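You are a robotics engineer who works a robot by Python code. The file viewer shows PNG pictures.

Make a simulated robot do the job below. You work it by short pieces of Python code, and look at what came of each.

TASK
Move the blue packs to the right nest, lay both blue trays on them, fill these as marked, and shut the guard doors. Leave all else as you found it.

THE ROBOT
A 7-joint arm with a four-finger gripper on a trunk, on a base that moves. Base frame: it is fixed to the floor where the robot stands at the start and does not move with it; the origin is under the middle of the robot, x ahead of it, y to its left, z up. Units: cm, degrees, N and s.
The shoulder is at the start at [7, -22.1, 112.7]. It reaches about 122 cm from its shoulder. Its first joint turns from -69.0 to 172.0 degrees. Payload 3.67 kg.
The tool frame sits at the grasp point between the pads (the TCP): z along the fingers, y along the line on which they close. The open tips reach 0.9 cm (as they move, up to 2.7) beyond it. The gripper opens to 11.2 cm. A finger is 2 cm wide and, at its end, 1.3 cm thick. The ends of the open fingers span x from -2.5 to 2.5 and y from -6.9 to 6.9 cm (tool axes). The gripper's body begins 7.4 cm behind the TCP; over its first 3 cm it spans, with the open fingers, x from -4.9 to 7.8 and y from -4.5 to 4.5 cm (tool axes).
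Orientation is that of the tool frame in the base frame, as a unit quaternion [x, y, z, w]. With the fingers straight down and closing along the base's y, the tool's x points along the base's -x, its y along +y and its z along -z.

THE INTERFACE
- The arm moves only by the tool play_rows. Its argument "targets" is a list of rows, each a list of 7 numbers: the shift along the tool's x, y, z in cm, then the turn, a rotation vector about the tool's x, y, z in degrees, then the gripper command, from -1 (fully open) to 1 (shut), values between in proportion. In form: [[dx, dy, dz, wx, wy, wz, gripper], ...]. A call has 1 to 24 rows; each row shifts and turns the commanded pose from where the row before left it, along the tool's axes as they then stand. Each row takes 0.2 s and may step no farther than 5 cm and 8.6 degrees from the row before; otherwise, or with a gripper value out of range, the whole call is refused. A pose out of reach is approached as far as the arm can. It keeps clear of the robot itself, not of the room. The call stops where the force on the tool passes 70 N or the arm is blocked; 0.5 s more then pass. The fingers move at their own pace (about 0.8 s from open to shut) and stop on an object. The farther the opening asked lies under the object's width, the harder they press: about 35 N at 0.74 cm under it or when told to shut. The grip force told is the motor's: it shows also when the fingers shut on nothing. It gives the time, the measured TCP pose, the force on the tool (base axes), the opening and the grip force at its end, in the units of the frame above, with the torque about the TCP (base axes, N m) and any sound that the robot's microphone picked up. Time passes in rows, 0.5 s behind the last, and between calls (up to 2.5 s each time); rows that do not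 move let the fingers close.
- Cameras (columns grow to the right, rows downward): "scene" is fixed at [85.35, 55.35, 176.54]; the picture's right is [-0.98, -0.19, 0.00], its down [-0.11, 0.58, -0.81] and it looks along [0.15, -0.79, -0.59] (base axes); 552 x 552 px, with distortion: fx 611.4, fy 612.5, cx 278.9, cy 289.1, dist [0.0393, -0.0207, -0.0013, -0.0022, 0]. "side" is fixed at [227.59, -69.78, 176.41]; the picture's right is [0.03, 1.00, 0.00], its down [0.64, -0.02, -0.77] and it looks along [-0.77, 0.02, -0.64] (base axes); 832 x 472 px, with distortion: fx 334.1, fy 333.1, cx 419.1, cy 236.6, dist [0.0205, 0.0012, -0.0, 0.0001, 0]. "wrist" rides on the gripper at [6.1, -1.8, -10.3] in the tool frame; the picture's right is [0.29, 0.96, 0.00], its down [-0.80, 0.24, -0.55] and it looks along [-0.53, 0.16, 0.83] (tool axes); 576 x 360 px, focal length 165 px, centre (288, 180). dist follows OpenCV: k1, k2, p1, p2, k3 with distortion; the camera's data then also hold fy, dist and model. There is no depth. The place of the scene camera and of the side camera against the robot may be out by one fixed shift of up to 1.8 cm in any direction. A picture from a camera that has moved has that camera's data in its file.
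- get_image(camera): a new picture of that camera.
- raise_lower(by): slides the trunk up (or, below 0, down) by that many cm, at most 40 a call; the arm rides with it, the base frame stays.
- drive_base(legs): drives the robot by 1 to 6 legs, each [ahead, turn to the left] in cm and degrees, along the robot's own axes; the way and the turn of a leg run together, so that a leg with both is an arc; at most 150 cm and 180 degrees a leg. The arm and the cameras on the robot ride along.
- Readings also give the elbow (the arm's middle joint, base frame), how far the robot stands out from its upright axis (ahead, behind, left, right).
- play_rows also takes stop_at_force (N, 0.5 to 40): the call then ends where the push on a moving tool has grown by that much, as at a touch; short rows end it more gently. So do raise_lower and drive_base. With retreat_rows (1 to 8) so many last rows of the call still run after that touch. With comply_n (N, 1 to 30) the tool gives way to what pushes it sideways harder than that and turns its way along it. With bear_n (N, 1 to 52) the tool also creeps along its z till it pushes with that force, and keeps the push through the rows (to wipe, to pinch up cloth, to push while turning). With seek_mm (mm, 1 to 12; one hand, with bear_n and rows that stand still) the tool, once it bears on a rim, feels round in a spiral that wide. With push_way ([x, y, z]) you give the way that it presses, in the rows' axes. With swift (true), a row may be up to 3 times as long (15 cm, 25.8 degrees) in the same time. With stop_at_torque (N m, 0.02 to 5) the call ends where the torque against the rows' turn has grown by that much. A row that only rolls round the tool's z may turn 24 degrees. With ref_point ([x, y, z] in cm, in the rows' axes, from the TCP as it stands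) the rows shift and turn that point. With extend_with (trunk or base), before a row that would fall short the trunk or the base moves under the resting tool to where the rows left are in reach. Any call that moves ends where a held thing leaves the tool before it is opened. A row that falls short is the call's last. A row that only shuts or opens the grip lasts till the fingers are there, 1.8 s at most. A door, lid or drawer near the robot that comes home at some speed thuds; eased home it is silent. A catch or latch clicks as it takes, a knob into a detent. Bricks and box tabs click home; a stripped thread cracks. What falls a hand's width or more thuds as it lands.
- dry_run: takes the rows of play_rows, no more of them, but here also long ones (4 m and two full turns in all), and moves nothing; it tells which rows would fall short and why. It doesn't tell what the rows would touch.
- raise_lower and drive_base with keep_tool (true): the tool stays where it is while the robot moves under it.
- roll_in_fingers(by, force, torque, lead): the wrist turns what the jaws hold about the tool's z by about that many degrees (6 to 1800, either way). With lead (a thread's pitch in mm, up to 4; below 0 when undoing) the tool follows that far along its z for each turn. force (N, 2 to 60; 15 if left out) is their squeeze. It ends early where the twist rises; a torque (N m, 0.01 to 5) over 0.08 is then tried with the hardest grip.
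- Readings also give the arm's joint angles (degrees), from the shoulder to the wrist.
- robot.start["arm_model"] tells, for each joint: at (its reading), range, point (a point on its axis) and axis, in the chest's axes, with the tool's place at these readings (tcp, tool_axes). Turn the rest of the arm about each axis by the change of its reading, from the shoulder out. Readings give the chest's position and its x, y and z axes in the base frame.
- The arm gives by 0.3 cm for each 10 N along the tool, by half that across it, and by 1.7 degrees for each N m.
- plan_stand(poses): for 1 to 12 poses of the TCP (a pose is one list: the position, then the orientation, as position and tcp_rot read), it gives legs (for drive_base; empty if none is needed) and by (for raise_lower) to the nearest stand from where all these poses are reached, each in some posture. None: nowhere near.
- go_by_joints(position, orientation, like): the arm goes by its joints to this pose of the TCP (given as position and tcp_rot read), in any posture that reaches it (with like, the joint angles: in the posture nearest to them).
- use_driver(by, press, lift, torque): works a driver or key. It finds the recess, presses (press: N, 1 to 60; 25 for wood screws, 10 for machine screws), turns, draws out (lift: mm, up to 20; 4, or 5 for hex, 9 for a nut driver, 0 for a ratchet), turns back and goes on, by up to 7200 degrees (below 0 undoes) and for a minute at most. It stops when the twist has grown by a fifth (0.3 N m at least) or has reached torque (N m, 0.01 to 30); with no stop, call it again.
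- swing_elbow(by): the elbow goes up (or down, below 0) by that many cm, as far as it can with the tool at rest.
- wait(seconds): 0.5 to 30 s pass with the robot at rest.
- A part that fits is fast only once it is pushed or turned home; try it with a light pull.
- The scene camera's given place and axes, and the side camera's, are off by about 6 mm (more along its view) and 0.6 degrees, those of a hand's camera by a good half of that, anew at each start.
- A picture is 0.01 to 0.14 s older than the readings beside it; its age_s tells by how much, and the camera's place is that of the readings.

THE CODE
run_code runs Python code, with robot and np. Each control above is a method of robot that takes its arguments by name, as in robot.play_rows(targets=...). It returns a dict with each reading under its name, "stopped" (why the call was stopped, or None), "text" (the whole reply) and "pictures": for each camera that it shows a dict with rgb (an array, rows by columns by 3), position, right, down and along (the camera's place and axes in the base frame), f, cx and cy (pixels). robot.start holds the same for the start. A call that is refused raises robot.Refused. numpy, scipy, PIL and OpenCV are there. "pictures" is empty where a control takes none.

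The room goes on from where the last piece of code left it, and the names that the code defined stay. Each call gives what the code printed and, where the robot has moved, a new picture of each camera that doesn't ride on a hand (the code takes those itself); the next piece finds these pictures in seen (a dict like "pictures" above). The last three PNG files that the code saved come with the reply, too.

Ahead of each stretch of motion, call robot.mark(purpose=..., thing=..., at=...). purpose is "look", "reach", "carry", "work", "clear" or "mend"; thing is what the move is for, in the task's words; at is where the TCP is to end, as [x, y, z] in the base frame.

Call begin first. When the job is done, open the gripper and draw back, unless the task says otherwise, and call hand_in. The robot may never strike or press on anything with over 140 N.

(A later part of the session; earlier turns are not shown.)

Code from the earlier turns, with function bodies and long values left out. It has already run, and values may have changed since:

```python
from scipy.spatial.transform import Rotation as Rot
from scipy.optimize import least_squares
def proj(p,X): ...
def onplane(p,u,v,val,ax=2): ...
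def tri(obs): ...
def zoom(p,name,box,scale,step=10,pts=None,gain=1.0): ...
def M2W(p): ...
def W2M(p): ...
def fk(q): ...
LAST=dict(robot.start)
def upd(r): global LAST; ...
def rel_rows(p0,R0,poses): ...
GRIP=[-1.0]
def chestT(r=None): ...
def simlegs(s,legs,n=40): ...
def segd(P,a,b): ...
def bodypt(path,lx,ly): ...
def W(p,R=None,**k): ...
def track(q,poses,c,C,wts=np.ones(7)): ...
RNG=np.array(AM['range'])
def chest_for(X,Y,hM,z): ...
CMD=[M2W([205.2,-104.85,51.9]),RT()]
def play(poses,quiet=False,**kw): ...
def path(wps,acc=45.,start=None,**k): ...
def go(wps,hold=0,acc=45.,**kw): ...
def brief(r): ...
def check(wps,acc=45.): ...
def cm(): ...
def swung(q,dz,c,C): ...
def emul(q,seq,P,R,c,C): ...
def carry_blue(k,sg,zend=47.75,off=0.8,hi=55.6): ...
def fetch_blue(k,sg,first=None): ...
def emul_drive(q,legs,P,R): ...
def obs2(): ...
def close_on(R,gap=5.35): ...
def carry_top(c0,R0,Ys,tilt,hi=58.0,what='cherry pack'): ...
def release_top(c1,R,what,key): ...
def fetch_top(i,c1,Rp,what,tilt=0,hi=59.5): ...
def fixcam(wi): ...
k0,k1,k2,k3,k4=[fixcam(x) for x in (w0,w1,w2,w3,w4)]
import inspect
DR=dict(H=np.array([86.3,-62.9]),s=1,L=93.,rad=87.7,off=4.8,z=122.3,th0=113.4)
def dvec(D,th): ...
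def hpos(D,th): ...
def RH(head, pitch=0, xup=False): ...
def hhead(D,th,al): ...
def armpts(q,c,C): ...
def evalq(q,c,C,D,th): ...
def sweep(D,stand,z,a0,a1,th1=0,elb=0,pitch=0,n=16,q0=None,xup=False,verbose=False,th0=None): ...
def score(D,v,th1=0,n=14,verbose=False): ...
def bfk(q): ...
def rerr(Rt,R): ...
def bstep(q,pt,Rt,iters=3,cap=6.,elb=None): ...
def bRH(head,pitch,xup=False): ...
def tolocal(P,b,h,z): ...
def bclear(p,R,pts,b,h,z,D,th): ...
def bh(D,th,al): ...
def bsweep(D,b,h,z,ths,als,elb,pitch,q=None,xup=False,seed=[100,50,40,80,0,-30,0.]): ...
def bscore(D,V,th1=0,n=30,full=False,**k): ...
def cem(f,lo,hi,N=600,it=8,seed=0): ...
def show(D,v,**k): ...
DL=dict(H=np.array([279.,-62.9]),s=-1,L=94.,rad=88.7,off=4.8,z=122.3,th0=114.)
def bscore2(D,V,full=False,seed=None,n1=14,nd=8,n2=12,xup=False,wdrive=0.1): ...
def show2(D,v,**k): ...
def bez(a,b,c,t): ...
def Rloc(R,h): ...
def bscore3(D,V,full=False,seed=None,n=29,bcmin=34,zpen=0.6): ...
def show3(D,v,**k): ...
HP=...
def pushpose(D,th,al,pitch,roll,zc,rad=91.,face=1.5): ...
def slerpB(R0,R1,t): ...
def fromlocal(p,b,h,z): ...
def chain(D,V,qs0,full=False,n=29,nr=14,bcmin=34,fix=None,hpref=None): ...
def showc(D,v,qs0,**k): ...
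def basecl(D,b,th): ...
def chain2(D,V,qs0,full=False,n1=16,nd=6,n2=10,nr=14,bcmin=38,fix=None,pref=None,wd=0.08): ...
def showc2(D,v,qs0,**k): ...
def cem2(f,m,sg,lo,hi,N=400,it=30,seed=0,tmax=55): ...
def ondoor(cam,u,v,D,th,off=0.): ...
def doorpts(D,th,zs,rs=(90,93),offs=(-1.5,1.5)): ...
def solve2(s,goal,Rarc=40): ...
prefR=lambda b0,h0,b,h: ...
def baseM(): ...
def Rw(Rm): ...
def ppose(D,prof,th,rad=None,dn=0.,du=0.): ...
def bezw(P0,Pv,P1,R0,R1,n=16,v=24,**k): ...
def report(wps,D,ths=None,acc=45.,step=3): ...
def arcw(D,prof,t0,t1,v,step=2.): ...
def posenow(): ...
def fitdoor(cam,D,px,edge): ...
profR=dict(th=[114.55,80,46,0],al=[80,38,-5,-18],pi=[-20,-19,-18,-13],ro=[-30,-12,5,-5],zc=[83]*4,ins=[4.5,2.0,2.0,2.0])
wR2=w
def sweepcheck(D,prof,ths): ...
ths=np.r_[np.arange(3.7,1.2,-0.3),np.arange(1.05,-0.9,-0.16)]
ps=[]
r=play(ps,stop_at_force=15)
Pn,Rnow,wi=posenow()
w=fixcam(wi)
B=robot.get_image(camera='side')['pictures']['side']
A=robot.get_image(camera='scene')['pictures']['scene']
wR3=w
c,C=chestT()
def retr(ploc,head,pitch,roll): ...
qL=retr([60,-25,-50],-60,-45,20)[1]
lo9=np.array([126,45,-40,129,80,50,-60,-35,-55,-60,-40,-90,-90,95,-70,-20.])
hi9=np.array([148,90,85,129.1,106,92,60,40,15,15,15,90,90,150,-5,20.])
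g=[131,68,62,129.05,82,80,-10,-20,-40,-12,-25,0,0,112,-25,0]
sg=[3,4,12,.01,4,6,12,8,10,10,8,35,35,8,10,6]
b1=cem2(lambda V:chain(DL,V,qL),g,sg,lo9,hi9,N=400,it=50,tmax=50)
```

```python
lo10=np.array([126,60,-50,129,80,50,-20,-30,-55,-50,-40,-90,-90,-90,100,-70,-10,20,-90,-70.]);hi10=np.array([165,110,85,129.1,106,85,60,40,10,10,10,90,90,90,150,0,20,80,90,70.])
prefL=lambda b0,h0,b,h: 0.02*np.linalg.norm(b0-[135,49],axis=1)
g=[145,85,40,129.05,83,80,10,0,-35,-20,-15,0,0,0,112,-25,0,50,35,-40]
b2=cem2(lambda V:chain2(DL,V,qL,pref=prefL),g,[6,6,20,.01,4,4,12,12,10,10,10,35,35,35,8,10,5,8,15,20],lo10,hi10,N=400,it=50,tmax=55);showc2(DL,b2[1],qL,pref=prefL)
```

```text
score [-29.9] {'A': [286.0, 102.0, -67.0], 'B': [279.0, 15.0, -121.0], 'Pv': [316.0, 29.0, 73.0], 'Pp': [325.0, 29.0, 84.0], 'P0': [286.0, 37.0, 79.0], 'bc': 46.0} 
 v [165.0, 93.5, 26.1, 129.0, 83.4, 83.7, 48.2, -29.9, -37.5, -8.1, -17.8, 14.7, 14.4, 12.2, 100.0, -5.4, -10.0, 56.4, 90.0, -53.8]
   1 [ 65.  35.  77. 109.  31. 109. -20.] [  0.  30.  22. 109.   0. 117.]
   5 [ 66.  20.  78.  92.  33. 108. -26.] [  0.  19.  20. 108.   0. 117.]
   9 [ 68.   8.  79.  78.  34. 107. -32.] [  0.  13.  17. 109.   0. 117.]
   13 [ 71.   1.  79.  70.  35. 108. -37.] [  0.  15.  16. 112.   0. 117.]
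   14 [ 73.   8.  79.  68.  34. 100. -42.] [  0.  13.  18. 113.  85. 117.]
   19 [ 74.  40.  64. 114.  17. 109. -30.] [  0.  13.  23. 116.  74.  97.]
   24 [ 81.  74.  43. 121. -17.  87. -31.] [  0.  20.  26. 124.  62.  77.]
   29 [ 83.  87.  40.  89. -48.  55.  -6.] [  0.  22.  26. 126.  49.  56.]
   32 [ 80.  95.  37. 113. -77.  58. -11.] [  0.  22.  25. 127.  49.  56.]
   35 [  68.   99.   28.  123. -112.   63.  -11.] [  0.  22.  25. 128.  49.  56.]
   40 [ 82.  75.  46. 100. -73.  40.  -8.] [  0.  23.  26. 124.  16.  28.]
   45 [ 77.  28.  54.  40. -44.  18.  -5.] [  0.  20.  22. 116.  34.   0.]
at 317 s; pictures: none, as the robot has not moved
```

```python
def bscore4(D,V,full=False,seed=None,n=29,bcmin=35,fix=None):
    r,ang,dh,z,zc,a0,am,a1,p0,pm,p1,r0,r1,elb=V.T;N=len(V)
    u,_=dvec(D,ang);b=D['H']+r[:,None]*u.T;h=np.degrees(np.arctan2(-u[1],-u[0]))+dh
    t=np.linspace(0,1,n)[None];ths=np.tile(D['th0']*(1-t),(N,1));als=bez(a0,am,a1,t);ps=bez(p0,pm,p1,t);rs=r0[:,None]+(r1-r0)[:,None]*t
    rad=D['L']-np.interp(t[0],[0,0.3,1],[4.5,2.2,2.2]);q=None;out=[]
    for k in range(n):
        P,R,nt=pushpose(D,ths[:,k],als[:,k],ps[:,k],rs[:,k],zc,rad=rad[k]);pt=tolocal(P,b,h,z);Rt=Rloc(R,h)
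        if q is None: q=bstep(np.tile(np.array(seed,float),(N,1)),pt,Rt,22,15.,elb)[0]
        q,e,p,RR,pts=bstep(q,pt,Rt,3,6.);dd,body=bclear(p,RR,pts,b,h,z,D,ths[:,k])
        out.append(np.c_[q,e,dd,body,pts[:,3,2]+z,np.degrees(np.arccos(-nt[:,2])),als[:,k],ps[:,k]])
    o=np.stack(out,1);qs=o[:,:,:7]
    lim=np.minimum(qs-RNG[:,0],RNG[:,1]-qs).min(1);trav=np.abs(np.diff(qs,axis=1)).sum((1,2))
    s=-np.maximum(10-lim,0).sum(1)+np.minimum(o[:,:,9].min(1)-16,0)*1.5+np.minimum(o[:,:,8].min(1)-13,0)*2-o[:,:,7].max(1)*10+np.minimum(qs[:,:,3].min(1)-36,0)*0.5-trav*0.01
    gmax=np.interp(t[0],[0,0.45,1],[92,60,42]);s-=np.maximum(o[:,:,11]-gmax,0).max(1)*1.0
    s+=np.minimum(r-D['L']-bcmin,0)*2
    return (s,o,b,h) if full else s
def show4(D,v,**k):
    s,o,b,h=bscore4(D,v[None],full=True,**k);print('score',s.round(1),'stand',b.round(1),h.round(1),'\n v',v.round(1).tolist())
    for x in o[0][::4]: print('  ',x[:7].round(0),x[7:].round(0))
lo5=np.array([126,40,-80,129,58,30,-40,-35,-60,-60,-45,-120,-120,-40.]);hi5=np.array([148,95,85,129.1,108,92,70,40,10,10,10,120,120,45.])
for sdL,r0 in (([84,11,-16,40,-11,-83,56],-60),([84,11,-16,40,150,83,-60],20)):
    g=[130,67,65,129.05,76,80,-10,-20,-40,-12,-28,r0,r0/3,20];sg=[3,4,15,.01,6,8,14,8,10,12,8,30,30,15]
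    bL=cem2(lambda V:bscore4(DL,V,seed=sdL),g,sg,lo5,hi5,N=400,it=40,tmax=27);show4(DL,bL[1],seed=sdL)
```

```text
score [-6.] stand [[219.3  54. ]] [20.7] 
 v [129.7, 64.3, 85.0, 129.0, 84.4, 91.5, -40.0, -35.0, -37.0, 9.2, -10.7, -15.0, -1.1, 31.0]
   [ 89.  17. -19.  37. -28. -80. 112.] [  0.  13.  21. 125.  91.  91. -37.]
   [101.   3. -19.  80. -20. -76. 140.] [  0.  17.  18. 135.  60.  57. -25.]
   [102.  -1. -16. 108. -11. -65. 154.] [  0.  16.  18. 136.  31.  27. -16.]
   [ 90.   2. -16. 129.  -8. -40. 160.] [  0.  13.  18. 125.  10.   4. -10.]
   [ 61.  11. -20. 133. -11. -10. 161.] [  0.  23.  18. 102.  15. -14.  -6.]
   [ 31.  22. -21. 118. -13.   8. 159.] [  0.  22.  16.  86.  27. -27.  -5.]
   [  4.  32. -18.  89. -14.  12. 159.] [  0.  20.  16.  85.  34. -34.  -6.]
   [-31.  39.  -7.  41. -12.   4. 162.] [  0.  20.  18.  97.  36. -35. -11.]
score [-9.5] stand [[219.9  56.8]] [19.2] 
 v [132.0, 65.1, 84.2, 129.1, 84.4, 92.0, -16.0, -33.4, -33.1, 10.0, -8.4, 93.2, -119.8, 39.6]
   [ 86.  16. -18.  33. 149.  83.  40.] [  0.  15.  21. 122.  92.  92. -33.]
   [101.   6. -15.  80. 148.  77.  38.] [  0.  18.  19. 135.  65.  63. -22.]
   [102.   8.  -7. 109. 146.  68.  31.] [  0.  14.  19. 137.  40.  38. -14.]
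   [ 90.  14.  -6. 130. 133.  48.  25.] [  0.  16.  21. 126.  18.  16.  -7.]
   [ 60.  13. -16. 133. 100.  19.  28.] [  0.  24.  18. 101.   4.  -2.  -4.]
   [ 30.  26. -16. 117.  49.  21.  42.] [  0.  23.  17.  87.  16. -16.  -3.]
   [  3.  34. -14.  88.  28.  16.  28.] [  0.  22.  17.  86.  27. -27.  -4.]
   [-36.  39. -11.  33.  17.  -1.  20.] [  0.  21.  18.  99.  34. -33.  -8.]
at 317 s; pictures: none, as the robot has not moved
```

```python
src=inspect.getsource(chain).replace("q=np.tile(qs0,(N,1));","q=np.tile(qs0,(N,1)) if qs0.ndim==1 else qs0.copy();").replace("[4.5,2.5,2.5]","[4.5,2.2,2.2]").replace("s+=np.minimum(r-D['L']-bcmin,0)*2+np.minimum(np.abs(qs[:,:,5]).min(1)-15,0)*0.3","s+=np.minimum(r-D['L']-bcmin,0)*2").replace("[0,0.4,1]","[0,0.45,1]")
exec(src)
qcur=np.array(LAST['joint angles']);pl0,Rl0,_=fk(qcur)
def retB(U):
    N=len(U);q=np.tile(qcur,(N,1));P1=U[:,:3];R1=(Rot.from_rotvec(np.radians(U[:,3:6]))*Rot.from_matrix(Rl0)).as_matrix();R0=np.tile(Rl0,(N,1,1));Pv=pl0-Rl0[:,2]*12;qs=[q];em=0
    for s in np.linspace(0,1,11)[1:]:
        q,e,p,R,pts=bstep(q,pl0*(1-s)**2+2*s*(1-s)*Pv+s*s*P1,slerpB(R0,R1,s),4,6.);qs.append(q);em=np.maximum(em,e)
    qs=np.stack(qs,1);lim=np.minimum(qs-RNG[:,0],RNG[:,1]-qs).min(1)
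    return q,-np.maximum(10-lim,0).sum(1)-10*em-0.01*np.abs(np.diff(qs,axis=1)).sum((1,2))
def fL(V):
    q,s=retB(V[:,16:]);return s+chain(DL,V[:,:16],q,bcmin=35)
loU=np.array([48,-45,-60,-120,-120,-120.]);hiU=np.array([80,0,-15,120,120,120.])
lo9=np.array([126,45,-40,129,60,50,-60,-35,-55,-60,-40,-140,-140,105,-70,-10.]);hi9=np.array([148,90,85,129.1,106,92,60,40,15,15,15,140,140,150,-5,20.])
g=[130,65,80,129.05,84,90,-30,-30,-37,5,-12,-90,-60,120,-20,5, 62,-25,-45,0,70,0];sg=[2,3,8,.01,5,3,12,6,8,10,6,30,30,8,10,6, 8,10,10,30,30,30]
b1=cem2(fL,g,sg,np.r_[lo9,loU],np.r_[hi9,hiU],N=400,it=60,tmax=55);qL,_=retB(b1[1][None,16:]);print(b1[0],b1[1][16:].round(0),qL.round(0));showc(DL,b1[1][:16],qL[0],bcmin=35)
```

```text
-12.929065031776549 [ 80. -12. -55.  44.  56.  90.] [[ 81.  31.  49.  67.   0. -51. -62.]]
score [-10.8] stand [[226.7  56.3]] [13.1] {'Pv': array([[339.,  73.,  74.]]), 'Pp': array([[326.,  27.,  86.]]), 'P0': array([[307.,  62.,  74.]])} 
 v [128.8, 67.7, 80.8, 129.0, 83.7, 92.0, -60.0, -33.3, -46.6, 15.0, -14.1, -57.4, -120.2, 149.8, -5.1, -9.6]
   [ 86.  23.  41.  61.   1. -42. -42.] [  0.  22.  22. 123.   0.   0.   0.]
   [ 93.   6.  13.  49.   1. -40.   3.] [  0.  30.  19. 128.   0.   0.   0.]
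   [ 91.  -2. -12.  37.  -3. -58.  42.] [  0.  32.  17. 126.   0.   0.   0.]
   [ 87.   3. -28.  32.  -8. -79.  66.] [  0.  14.  19. 124.   0.   0.   0.]
   [ 96.   4. -30.  55. -10. -63.  64.] [  0.  12.  19. 131.  91.  92. -47.]
   [101. -10. -28.  88.  -4. -66.  78.] [  0.  18.  16. 136.  58.  52. -31.]
   [101. -11. -21. 113.   2. -58.  80.] [  0.  16.  15. 135.  27.  20. -19.]
   [ 86.  -2. -18. 131.   3. -35.  76.] [  0.  13.  17. 122.  12.  -5. -10.]
   [ 59.  13. -21. 132.  -5.  -8.  66.] [  0.  23.  18. 100.  24. -23.  -6.]
   [ 32.  26. -23. 115. -13.   6.  57.] [  0.  21.  17.  88.  34. -34.  -5.]
   [  4.  34. -21.  86. -18.  12.  53.] [  0.  20.  17.  87.  38. -37.  -8.]
   [-37.  39. -20.  32. -11.   7.  55.] [  0.  20.  18. 100.  36. -33. -14.]
at 317 s; pictures: none, as the robot has not moved
```

```python
HF=HP[:20];HB=np.array([[x,sy*4.5,z] for x in(-4.9,1.5,7.8) for sy in(-1,0,1) for z in(-7.4,-12)])
LASTBG=[None]
def pushpose(D,th,al,pitch,roll,zc,rad=91.,face=-1.0):
    u,n=dvec(D,th);u=u.T;n=n.T;a=np.radians(al)[:,None];d=-n*np.cos(a)-u*np.sin(a);hd=np.degrees(np.arctan2(d[:,1],d[:,0]))
    R=bRH(hd,pitch);c=np.cos(np.radians(roll))[:,None];s=np.sin(np.radians(roll))[:,None]
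    R=np.stack([R[:,:,0]*c+R[:,:,1]*s,-R[:,:,0]*s+R[:,:,1]*c,R[:,:,2]],2)
    n3=np.c_[n,0*th];u3=np.c_[u,0*th];nt=(R*n3[:,:,None]).sum(1);ut=(R*u3[:,:,None]).sum(1)
    tip=np.c_[-2.4*np.tanh(nt[:,0]*4),-1.1*np.tanh(nt[:,1]*4),np.full(len(th),2.45)]
    r0=np.reshape(rad,(-1,1))-(ut*tip).sum(1)[:,None];n0=-(nt*tip).sum(1)[:,None]
    rr=r0+ut@HF.T;nn=n0+nt@HF.T
    need=(face-nn-np.maximum(0,rr-D['L']-0.3)*3).max(1)
    rb=r0+ut@HB.T-D['L'];nb=n0+nt@HB.T+need[:,None]-face
    LASTBG[0]=np.where((rb<0)&(nb<0),np.maximum(rb,nb),np.hypot(np.maximum(rb,0),np.maximum(nb,0))).min(1)
    Pc=np.c_[D['H']+np.reshape(rad,(-1,1))*u+need[:,None]*n,zc]
    return Pc-(R@tip[:,:,None])[:,:,0],R,nt
src2=src.replace("np.degrees(np.arccos(-nt[:,2])),als[:,k],ps[:,k]])","np.degrees(np.arccos(-nt[:,2])),als[:,k],LASTBG[0]])").replace("    if hpref is not None","    s-=np.maximum(2.5-o[:,nr:,13].min(1),0)*4\n    if hpref is not None").replace("[4.5,2.2,2.2]","[4.0,2.2,2.2]")
exec(src2)
lo9[11:13]=-230;hi9[11:13]=30;hi9[13]=130;hiU[0]=74;lo9[6]=-40;lo9[7]=-28;hi9[14]=-12
def fL(V):
    q,s=retB(V[:,16:]);return s+chain(DL,V[:,:16],q,bcmin=35)-0.02*np.linalg.norm(V[:,19:22],axis=1)
g=[130,67,78,129.05,82,88,-30,-25,-32,5,-14,-120,-170,122,-20,0, 70,-18,-52,20,60,30];sg=[2,3,8,.01,5,3,10,5,6,10,6,35,35,6,8,6, 6,8,8,30,25,35]
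b1=cem2(fL,g,sg,np.r_[lo9,loU],np.r_[hi9,hiU],N=400,it=60,tmax=58);qL,_=retB(b1[1][None,16:]);print(b1[0],b1[1][16:].round(0),qL.round(0));showc(DL,b1[1][:16],qL[0],bcmin=35)
```

```text
-16.89335664746943 [ 74. -32. -60.  16.  35.  45.] [[ 82.  53.  46.  99.  -5.  22. -68.]]
score [-14.3] stand [[225.5  55.8]] [16.4] {'Pv': array([[319.,  50.,  73.]]), 'Pp': array([[326.,  27.,  85.]]), 'P0': array([[305.,  46.,  69.]])} 
 v [128.8, 67.1, 83.5, 129.0, 82.8, 92.0, -40.0, -28.0, -44.9, 15.0, -22.0, -229.9, -179.1, 120.2, -12.0, -10.0]
   [ 97.  39.  25.  92.  11.   5. -75.] [  0.  22.  24. 131.   0.   0.   0.]
   [102.  15.   0.  71.  10. -32. -72.] [  0.  20.  20. 135.   0.   0.   0.]
   [ 94.   8. -10.  48.  -4. -65. -81.] [  0.  22.  19. 129.   0.   0.   0.]
   [  87.    8.  -19.   30.  -19.  -82. -103.] [  0.  14.  20. 123.   0.   0.   0.]
   [  96.   11.  -22.   54.  -22.  -65. -102.] [  0.  12.  20. 131.  91.  92.   2.]
   [103.  -5. -24.  89. -13. -64. -74.] [  0.  18.  17. 137.  62.  57.   4.]
   [100. -12. -20. 115.  -3. -55. -57.] [  0.  17.  15. 134.  33.  28.   7.]
   [ 83.  -9. -19. 131.   4. -31. -49.] [  0.  13.  16. 119.  13.   5.   8.]
   [ 54.   4. -20. 132.   7.  -1. -47.] [  0.  24.  15.  96.  14. -12.   8.]
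   [ 26.  20. -20. 116.   6.  16. -47.] [  0.  22.  15.  84.  25. -23.   7.]
   [  1.  34. -15.  86.   5.  22. -45.] [  0.  21.  17.  86.  31. -28.   6.]
   [-40.  41.  -1.  30.   6.  15. -38.] [  0.  21.  18. 101.  35. -28.   5.]
at 317 s; pictures: none, as the robot has not moved
```

```python
src3=src2.replace("np.r_[u0*12+n0*1,0]","np.r_[u0*10+n0*1.5,0]").replace("-np.maximum(10-lim,0).sum(1)","-np.maximum(np.array([10,10,10,7,10,10,10])-lim,0).sum(1)")
exec(src3)
loU[2]=-52;lo9[15]=-4;hi9[2]=80
g=b1[1].copy();g[0]=130.5;g[18]=-52;g[15]=-4;g[4]=86;g[2]=80
b1=cem2(lambda V:(lambda q,s:s+chain(DL,V[:,:16],q,bcmin=36.7)-0.02*np.linalg.norm(V[:,19:22],axis=1))(*retB(V[:,16:])),g,np.array(sg)*0.6,np.r_[lo9,loU],np.r_[hi9,hiU],N=300,it=50,tmax=45)
qL,_=retB(b1[1][None,16:]);print(b1[0],b1[1][16:].round(0),qL.round(0));showc(DL,b1[1][:16],qL[0],bcmin=36.7)
def chainposes(D,v,P0,R0,nr=14,n=29):
    r,ang,dh,z,zc,a0,am,a1,p0,pm,p1,r0,r1,vr,vn,vz=v;t=np.linspace(0,1,n);f=lambda a,b,c:a*(1-t)**2+2*b*t*(1-t)+c*t*t
    prof=dict(th=D['th0']*(1-t),al=f(a0,am,a1),pi=f(p0,pm,p1),ro=r0+(r1-r0)*t,zc=np.full(n,zc),ins=np.interp(t,[0,.3,1],[4,2.2,2.2]))
    Pp,Rp=ppose(D,prof,D['th0'],dn=1.5,du=10);u0,n0=dvec(D,D['th0']);Pv=np.r_[D['H']+vr*u0+vn*n0,zc+vz]
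    return prof,Pv,Pp,Rp
U=b1[1][16:];c,C=chestT();R1l=(Rot.from_rotvec(np.radians(U[3:6]))*Rot.from_matrix(Rl0)).as_matrix()
pret=c+C@U[:3];Rret=Rot.from_matrix(C@R1l)
wret=bezw(cm(),W2M(CMD[0]-CMD[1].apply([0,0,12])),W2M(pret),CMD[1],Rret)
s,o,b,h,x=chain(DL,b1[1][None,:16],qL[0],full=True);standL=np.r_[b[0],h[0]];c2,C2=chest_for(*standL,c[2])
P0=W2M(c2+C2@U[:3]);R0=Rot.from_matrix(C2@R1l);profL,Pv,Pp,Rp=chainposes(DL,b1[1][:16],P0,R0)
seq=[(k['p'],k['R']) for k in bezw(P0,Pv,Pp,R0,Rp,n=6)]+[(M2W(a),b_) for a,b_ in (ppose(DL,profL,t) for t in np.linspace(117,-0.5,15))]
T=C@C2.T;seq=[(c+T@(p-c2),Rot.from_matrix(T)*R,1.) for p,R in seq]
seq=[(wret[i]['p'],wret[i]['R'],1.) for i in (4,10,15)]+seq;print(len(seq))
print(robot.dry_run(targets=rel_rows(CMD[0],CMD[1],seq))['text'])
```

```text
-15.591152799537287 [ 74. -28. -52.  19.  31.  51.] [[ 88.  55.  46. 106.  -7.  19. -66.]]
score [-12.9] stand [[226.1  57.9]] [12.3] {'Pv': array([[320.,  51.,  82.]]), 'Pp': array([[326.,  25.,  88.]]), 'P0': array([[304.,  47.,  77.]])} 
 v [130.5, 67.7, 80.0, 129.0, 85.6, 91.9, -40.0, -28.0, -44.9, 15.0, -22.9, -230.0, -175.1, 122.0, -12.0, -3.9]
   [104.  40.  26.  97.   7.   2. -72.] [  0.  23.  24. 136.   0.   0.   0.]
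   [108.  16.   5.  75.   4. -36. -70.] [  0.  19.  20. 141.   0.   0.   0.]
   [ 99.   8.  -3.  50. -10. -68. -81.] [  0.  21.  19. 134.   0.   0.   0.]
   [  90.    8.  -13.   33.  -26.  -81. -103.] [  0.  13.  19. 126.   0.   0.   0.]
   [  99.   10.  -16.   54.  -29.  -68. -101.] [  0.  12.  20. 134.  91.  92.   2.]
   [107.  -4. -19.  90. -20. -67. -70.] [  0.  17.  16. 141.  62.  57.   4.]
   [104. -11. -17. 116. -10. -56. -52.] [  0.  17.  15. 138.  33.  28.   7.]
   [ 87.  -9. -19. 134.  -5. -30. -41.] [  0.  14.  16. 123.  13.   5.   8.]
   [ 56.   3. -25. 135.  -4.   1. -37.] [  0.  24.  15.  97.  14. -12.   8.]
   [ 28.  19. -27. 118.  -3.  19. -36.] [  0.  22.  15.  85.  25. -23.   7.]
   [  4.  34. -23.  88.  -3.  25. -35.] [  0.  21.  17.  87.  32. -28.   6.]
   [-37.  45.  -6.  33.  -1.  19. -27.] [  0.  20.  19. 102.  36. -28.   5.]
24
every row is in reach
at 317 s; pictures: scene, side
```

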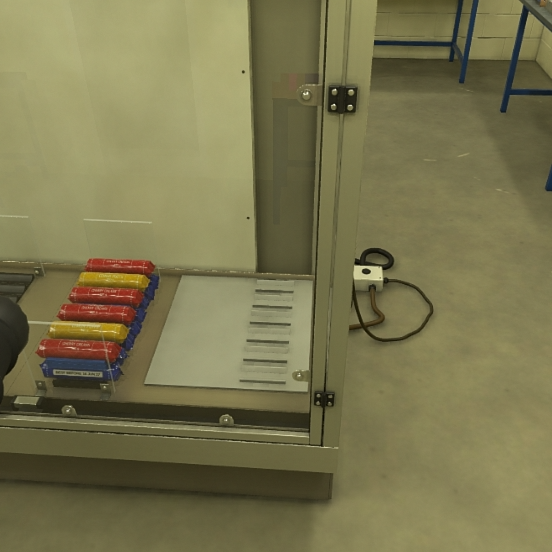

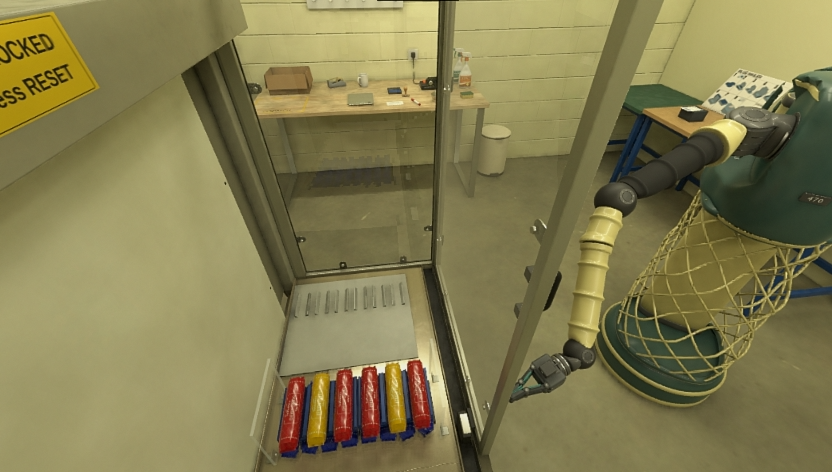

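```python
GRIP[0]=1.0
report(wret,DR,ths=0)
robot.mark(purpose='clear',thing='right guard door',at=[float(x) for x in pret.round(1)])
r=go(wret)
s0=baseM()
def solve3(s,goal,Rarc=30):
    def mk(v): return [[abs(np.radians(v[0]))*Rarc,v[0]],[v[1],goal[2]-s[2]-v[0]]]
    sol=least_squares(lambda v: simlegs(s,mk(v))[-1,:2]-np.array(goal[:2]),[50,70]);return mk(sol.x)
lg=solve3(s0,standL);print(np.round(lg,1));pa=simlegs(s0,lg);hp=bodypt(pa,74,-28);print(hp[::10].round(0),segd(hp,DL['H'],DL['H']+93.8*dvec(DL,117)[0]).min())
```

```text
0 [179. -60.  82.] [ 76.  36.  57.  55.  -3.  48. -54.] 0.0 [23. 31. 53.] 2.6
3 [176. -51.  82.] [ 84.  47.  54.  77.  -5.  38. -58.] 0.0 [28. 33. 67.] 12.1
6 [174. -37.  81.] [ 88.  54.  50.  94.  -6.  27. -63.] 0.0 [35. 34. 50.] 25.6
9 [172. -24.  78.] [ 89.  55.  46. 104.  -6.  21. -66.] 0.0 [38. 34. 40.] 38.8
11 [172. -20.  77.] [ 88.  55.  46. 106.  -7.  19. -66.] 0.0 [39. 34. 38.] 42.6
t 319.9 stop None | M [172.12 -20.06  77.35] F [0.5, 0.1, 0.2] Mo [0.02, -0.02, -0.01] gap 0.0 gf 28.6
   q [87.8, 54.9, 46.3, 105.9, -8.0, 19.5, -64.6] elbowM [122. -24. 126.] base [128.79, 63.53, -35.1] chest z 129.58 
   meas-cmd [0.07 0.29 0.16] [ 0.3 -0.3 -0.1]
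[[29.1 55.7]
 [65.7 -2.1]]
[[172. -21.]
 [194. -14.]
 [213.  -2.]
 [229.  14.]
 [241.  34.]
 [257.  37.]
 [273.  40.]
 [288.  43.]
 [304.  46.]] 29.024466001289326
at 320 s; pictures: scene, side
```

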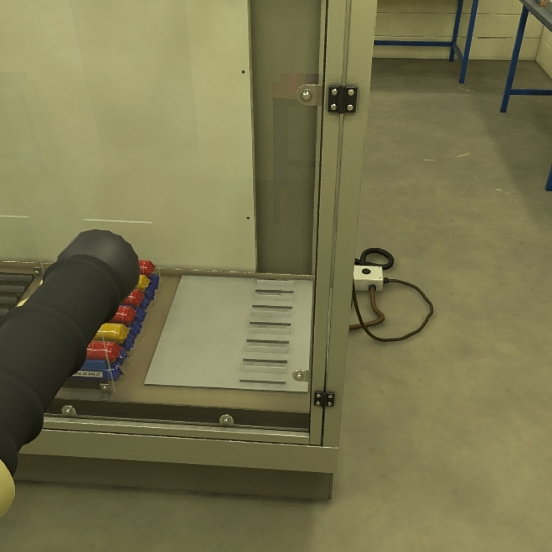

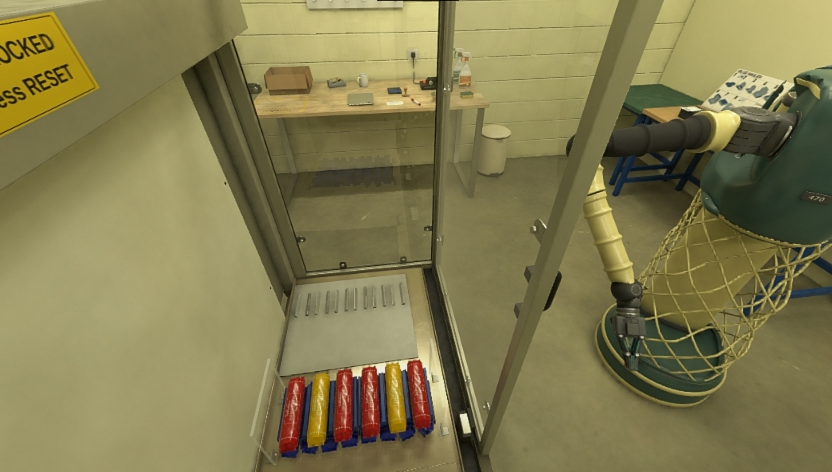

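```python
robot.mark(purpose='reach',thing='left guard door',at=[float(x) for x in M2W([hp[-1,0],hp[-1,1],77.3]).round(1)])
r=upd(robot.drive_base(legs=[[float(a),float(b)] for a,b in lg]));brief(r);print(baseM().round(1),standL.round(1),np.linalg.norm(baseM()[:2]-DL['H']))
Pn,Rnow,wi=posenow();w=fixcam(wi);CMD[0],CMD[1]=Pn,Rnow
wL0=w;zoom(w,'a.png',(0,0,576,360),2.4,step=40,pts=proj(w,doorpts(DL,117,[44.5,66.5,85],rs=(90.8,93.8),offs=(-1,-4))))
```

```text
t 326.5 stop None | M [304.95  49.39  77.26] F [1.3, -0.4, 0.0] Mo [-0.01, 0.0, 0.0] gap 0.0 gf 28.7
   q [88.1, 54.8, 45.9, 105.9, -7.8, 19.5, -64.6] elbowM [279.   6. 126.] base [218.94, 83.08, 19.6] chest z 129.49 
[226.6  58.9  13.4] [226.1  57.9  12.3] 131.32009272602747
at 326 s; pictures: scene, side, a.png
```

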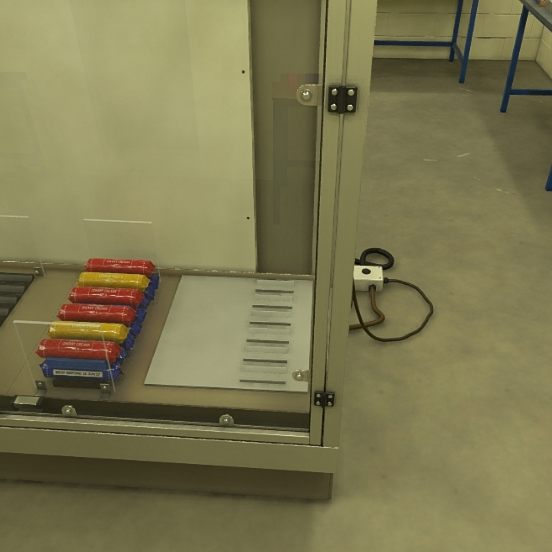

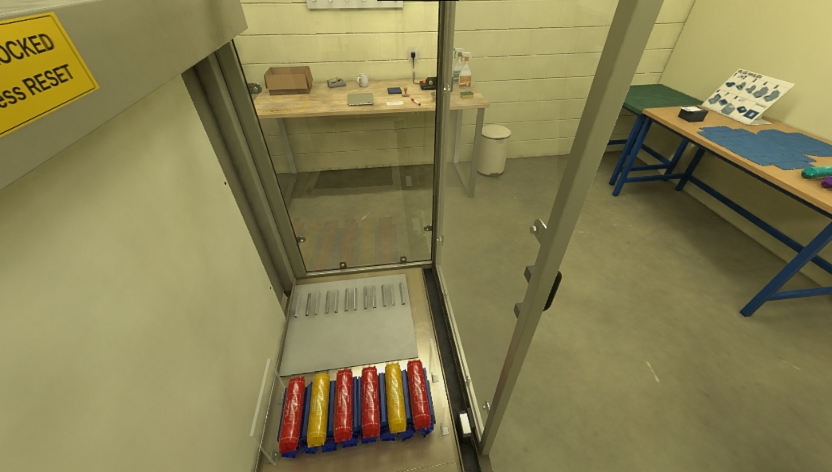

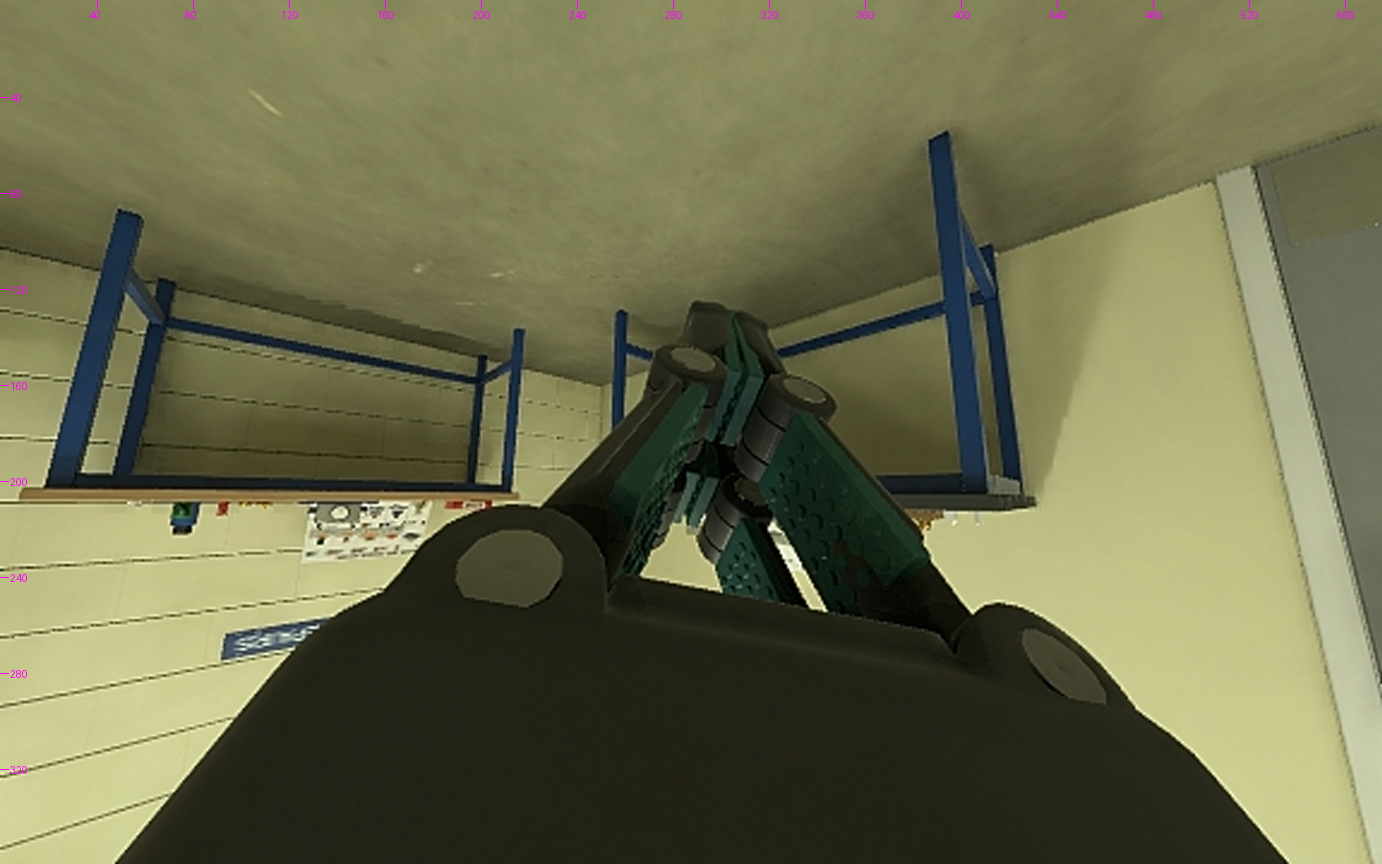

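```python
fixL=np.r_[baseM(),LAST['chest position'][2]];qL=np.array(LAST['joint angles'])
lo11=lo9.copy();hi11=hi9.copy();lo11[11]=-240;hi11[9]=5
g=b1[1][:16].copy();g[9]=5
b3=cem2(lambda V:chain(DL,V,qL,fix=fixL),g,[.01,.01,.01,.01,4,3,8,4,5,8,5,20,20,5,6,4],lo11,hi11,N=300,it=45,tmax=40);showc(DL,b3[1],qL,fix=fixL)
profL,Pv,Pp,Rp=chainposes(DL,b3[1],cm(),CMD[1])
wps=bezw(cm(),Pv,Pp,CMD[1],Rp);print('turn',np.degrees((CMD[1].inv()*Rp).magnitude()));report(wps,DL,step=2);check(wps)
```

```text
score [-17.3] stand [[226.6  58.9]] [13.4] {'Pv': array([[313.,  36.,  85.]]), 'Pp': array([[325.,  26.,  90.]]), 'P0': array([[305.,  50.,  77.]])} 
 v [130.5, 67.6, 79.9, 129.0, 88.5, 92.0, -40.0, -28.0, -31.4, 5.0, -20.3, -233.3, -168.1, 105.0, -12.0, -4.0]
   [107.  43.  22. 100.   6.  -0. -72.] [  0.  22.  24. 138.   0.   0.   0.]
   [112.  21.   1.  80.  -0. -40. -71.] [  0.  15.  21. 144.   0.   0.   0.]
   [102.  11.  -7.  55. -15. -72. -82.] [  0.  15.  20. 136.   0.   0.   0.]
   [  87.    7.  -16.   29.  -33.  -91. -106.] [  0.  13.  19. 123.   0.   0.   0.]
   [  97.    8.  -19.   52.  -35.  -76. -101.] [  0.  16.  20. 132.  92.  92.   3.]
   [106.  -3. -19.  90. -24. -73. -71.] [  0.  19.  17. 141.  60.  57.   5.]
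   [106.  -8. -17. 118. -13. -58. -51.] [  0.  18.  16. 140.  32.  28.   7.]
   [ 88.  -6. -20. 137.  -9. -28. -39.] [  0.  16.  16. 125.  13.   5.   8.]
   [ 55.   6. -26. 138.  -7.   7. -34.] [  0.  23.  16.  98.  15. -12.   8.]
   [ 27.  23. -26. 119.  -6.  24. -33.] [  0.  22.  16.  86.  25. -23.   7.]
   [  2.  38. -20.  88.  -4.  27. -30.] [  0.  21.  18.  89.  32. -28.   6.]
   [-42.  45.  -3.  29.   1.  15. -21.] [  0.  21.  19. 105.  34. -28.   5.]
turn 134.05247605685676
0 [305.  49.  78.] [ 91.  54.  43. 106.  -6.  17. -66.] 0.0 [26. 34. 38.] 31.0
2 [307.  46.  79.] [104.  46.  26. 102.   2.   4. -69.] 0.0 [24. 33. 42.] 28.1
4 [309.  43.  81.] [112.  35.  13.  95.   3. -13. -68.] 0.0 [19. 31. 49.] 24.5
6 [311.  40.  82.] [113.  26.   6.  87.  -1. -30. -67.] 0.0 [15. 30. 49.] 21.0
8 [313.  37.  84.] [111.  20.   2.  77.  -6. -46. -69.] 0.0 [15. 29. 43.] 17.5
10 [316.  35.  85.] [107.  16.  -1.  67. -12. -60. -74.] 0.0 [16. 28. 39.] 14.3
12 [318.  32.  87.] [102.  12.  -4.  56. -18. -72. -80.] 0.0 [19. 28. 35.] 11.4
14 [321.  29.  88.] [ 97.   9.  -8.  45. -25. -82. -89.] 0.0 [21. 27. 32.] 9.3
16 [324.  27.  90.] [  91.    8.  -12.   35.  -32.  -89. -100.] 0.0 [23. 27. 26.] 8.5
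18 [325.  26.  90.] [  88.    7.  -14.   30.  -35.  -91. -105.] 0.0 [23. 27. 24.] 8.8
18 [325.  26.  90.] [  88.    7.  -14.   30.  -35.  -91. -105.] 0.0 [23. 27. 24.] 8.8
model: n 19 q [  88.    7.  -14.   30.  -35.  -91. -105.] err 0.0 elbow [290.  44. 124.] min z 124 | dry: every row is in reach
at 326 s; pictures: scene, side
```

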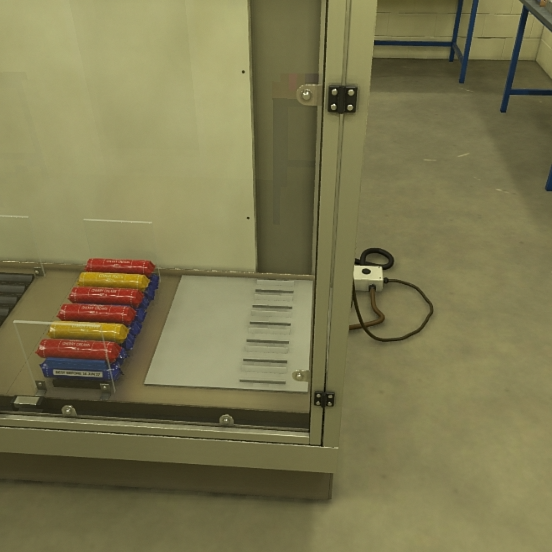

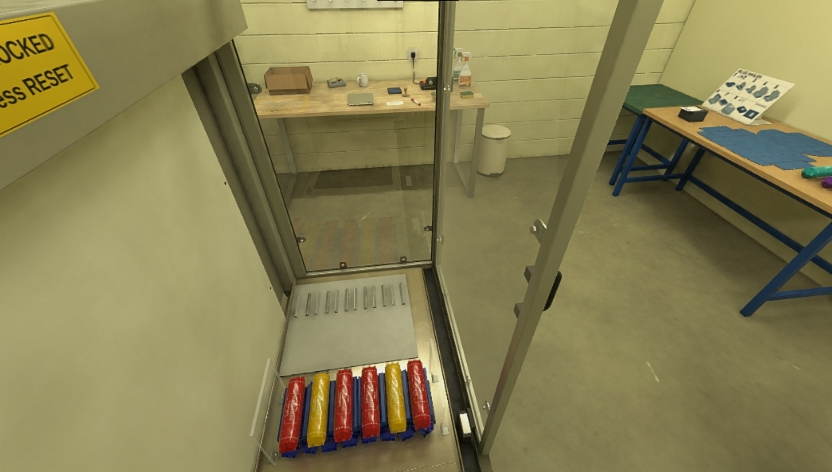

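```python
wps=bezw(cm(),[317,44,84],Pp,CMD[1],Rp);report(wps,DL,step=3)
if check(wps):
    robot.mark(purpose='reach',thing='left guard door',at=[float(x) for x in M2W(Pp).round(1)])
    r=go(wps)
    Pn,Rnow,wi=posenow();w=fixcam(wi);print('now',W2M(Pn).round(2),'cmd',cm().round(2));wL1=w
    zoom(w,'a.png',(0,0,576,360),2.4,step=40,pts=proj(w,doorpts(DL,117,[44.5,66.5,80,90,100,110],rs=(90.8,93.8),offs=(-1,-4))))
```

```text
0 [305.  49.  78.] [ 91.  54.  43. 106.  -6.  17. -66.] 0.0 [26. 34. 38.] 31.1
3 [309.  47.  80.] [108.  38.  20.  97.   4.  -4. -68.] 0.0 [21. 32. 47.] 27.9
6 [313.  44.  82.] [111.  23.   7.  83.   0. -31. -66.] 0.0 [18. 29. 46.] 23.8
9 [317.  40.  84.] [107.  15.   2.  67.  -8. -56. -70.] 0.0 [19. 28. 38.] 19.4
12 [320.  35.  87.] [100.  10.  -3.  51. -17. -76. -80.] 0.0 [21. 27. 33.] 14.7
15 [323.  30.  89.] [ 92.   8.  -9.  36. -28. -88. -95.] 0.0 [23. 27. 27.] 10.4
18 [325.  26.  90.] [  88.    7.  -14.   30.  -35.  -91. -105.] 0.0 [23. 27. 24.] 8.8
18 [325.  26.  90.] [  88.    7.  -14.   30.  -35.  -91. -105.] 0.0 [23. 27. 24.] 8.8
model: n 19 q [  88.    7.  -14.   30.  -35.  -91. -105.] err 0.0 elbow [290.  44. 124.] min z 124 | dry: every row is in reach
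t 331.2 stop None | M [325.09  25.95  90.28] F [-0.2, -0.3, -0.3] Mo [0.01, -0.02, 0.01] gap 0.0 gf 28.3
   q [87.1, 7.4, -13.0, 28.9, -35.9, -91.5, -105.3] elbowM [290.  43. 124.] base [218.91, 83.06, 19.6] chest z 129.59 
   meas-cmd [-0.11 -0.   -0.02] [-0.   0.2 -0.2]
now [325.19  26.03  90.31] cmd [325.2   25.95  90.3 ]
at 331 s; pictures: scene, side, a.png
```

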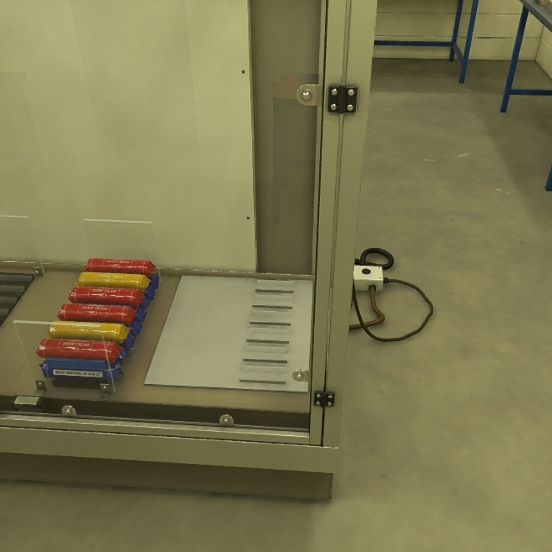

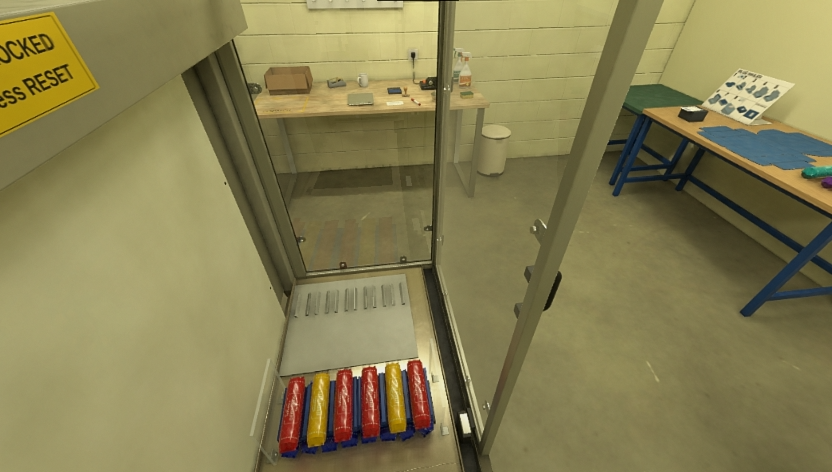

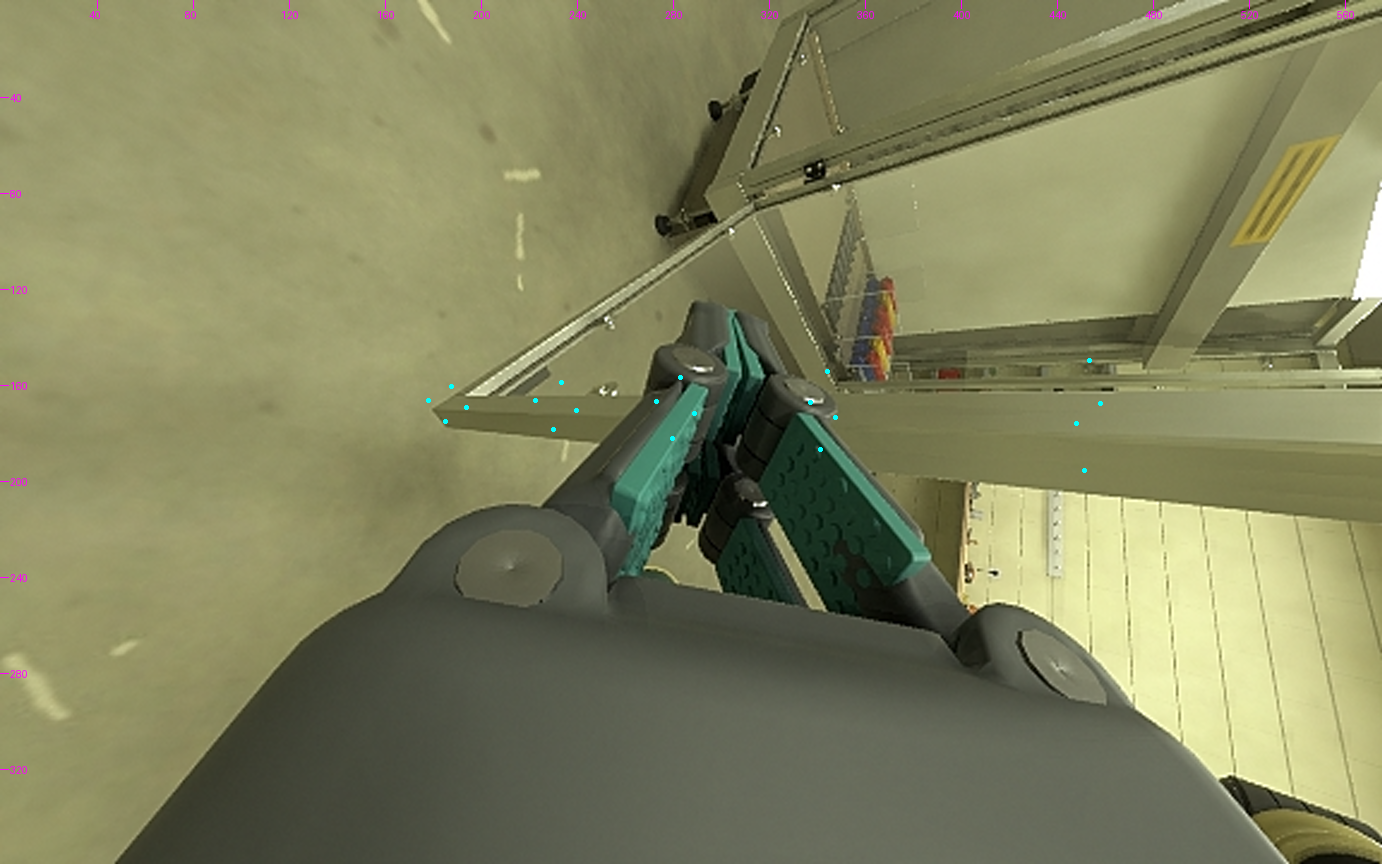

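```python
print('knuckle at z61.5',W2M(onplane(w,340,72,61.5)).round(1))
X,e=tri([(w,340,72),(wR3,571,173)]);print('knuckle',W2M(X).round(1),e)
X,e=tri([(w,253.5,163),(wR2,427,143.5),(k2,487,268)]);print('clamp',W2M(X).round(1),e)
for z in (44,44.5,45): print('outer corner',W2M(onplane(w,179.8,171,z)).round(1))
zoom(w,'a.png',(340,140,576,230),6,step=10,gain=1.0)
zoom(w,'b.png',(170,140,270,195),12,step=10,gain=1.0)
print([fitdoor(w,DL,[(400,163.3),(460,163),(540,162)],(90.8,-1)),fitdoor(w,DL,[(400,200),(460,206),(540,214)],(93.8,-4))])
```

```text
knuckle at z61.5 [275.9 -65.1  61.5]
knuckle [276.5 -63.9  61.7] [0.23, 0.23]
clamp [311.6  17.2  67.3] [0.48, 0.77, 0.52]
outer corner [316.2  22.   44. ]
outer corner [316.3  22.1  44.5]
outer corner [316.5  22.2  45. ]
[[[np.float64(116.08), np.float64(3.62)], [np.float64(116.07), np.float64(3.7)], [np.float64(116.1), np.float64(3.49)]], [[np.float64(116.24), np.float64(28.05)], [np.float64(116.25), np.float64(27.97)], [np.float64(116.26), np.float64(27.9)]]]
at 331 s; pictures: a.png, b.png
```

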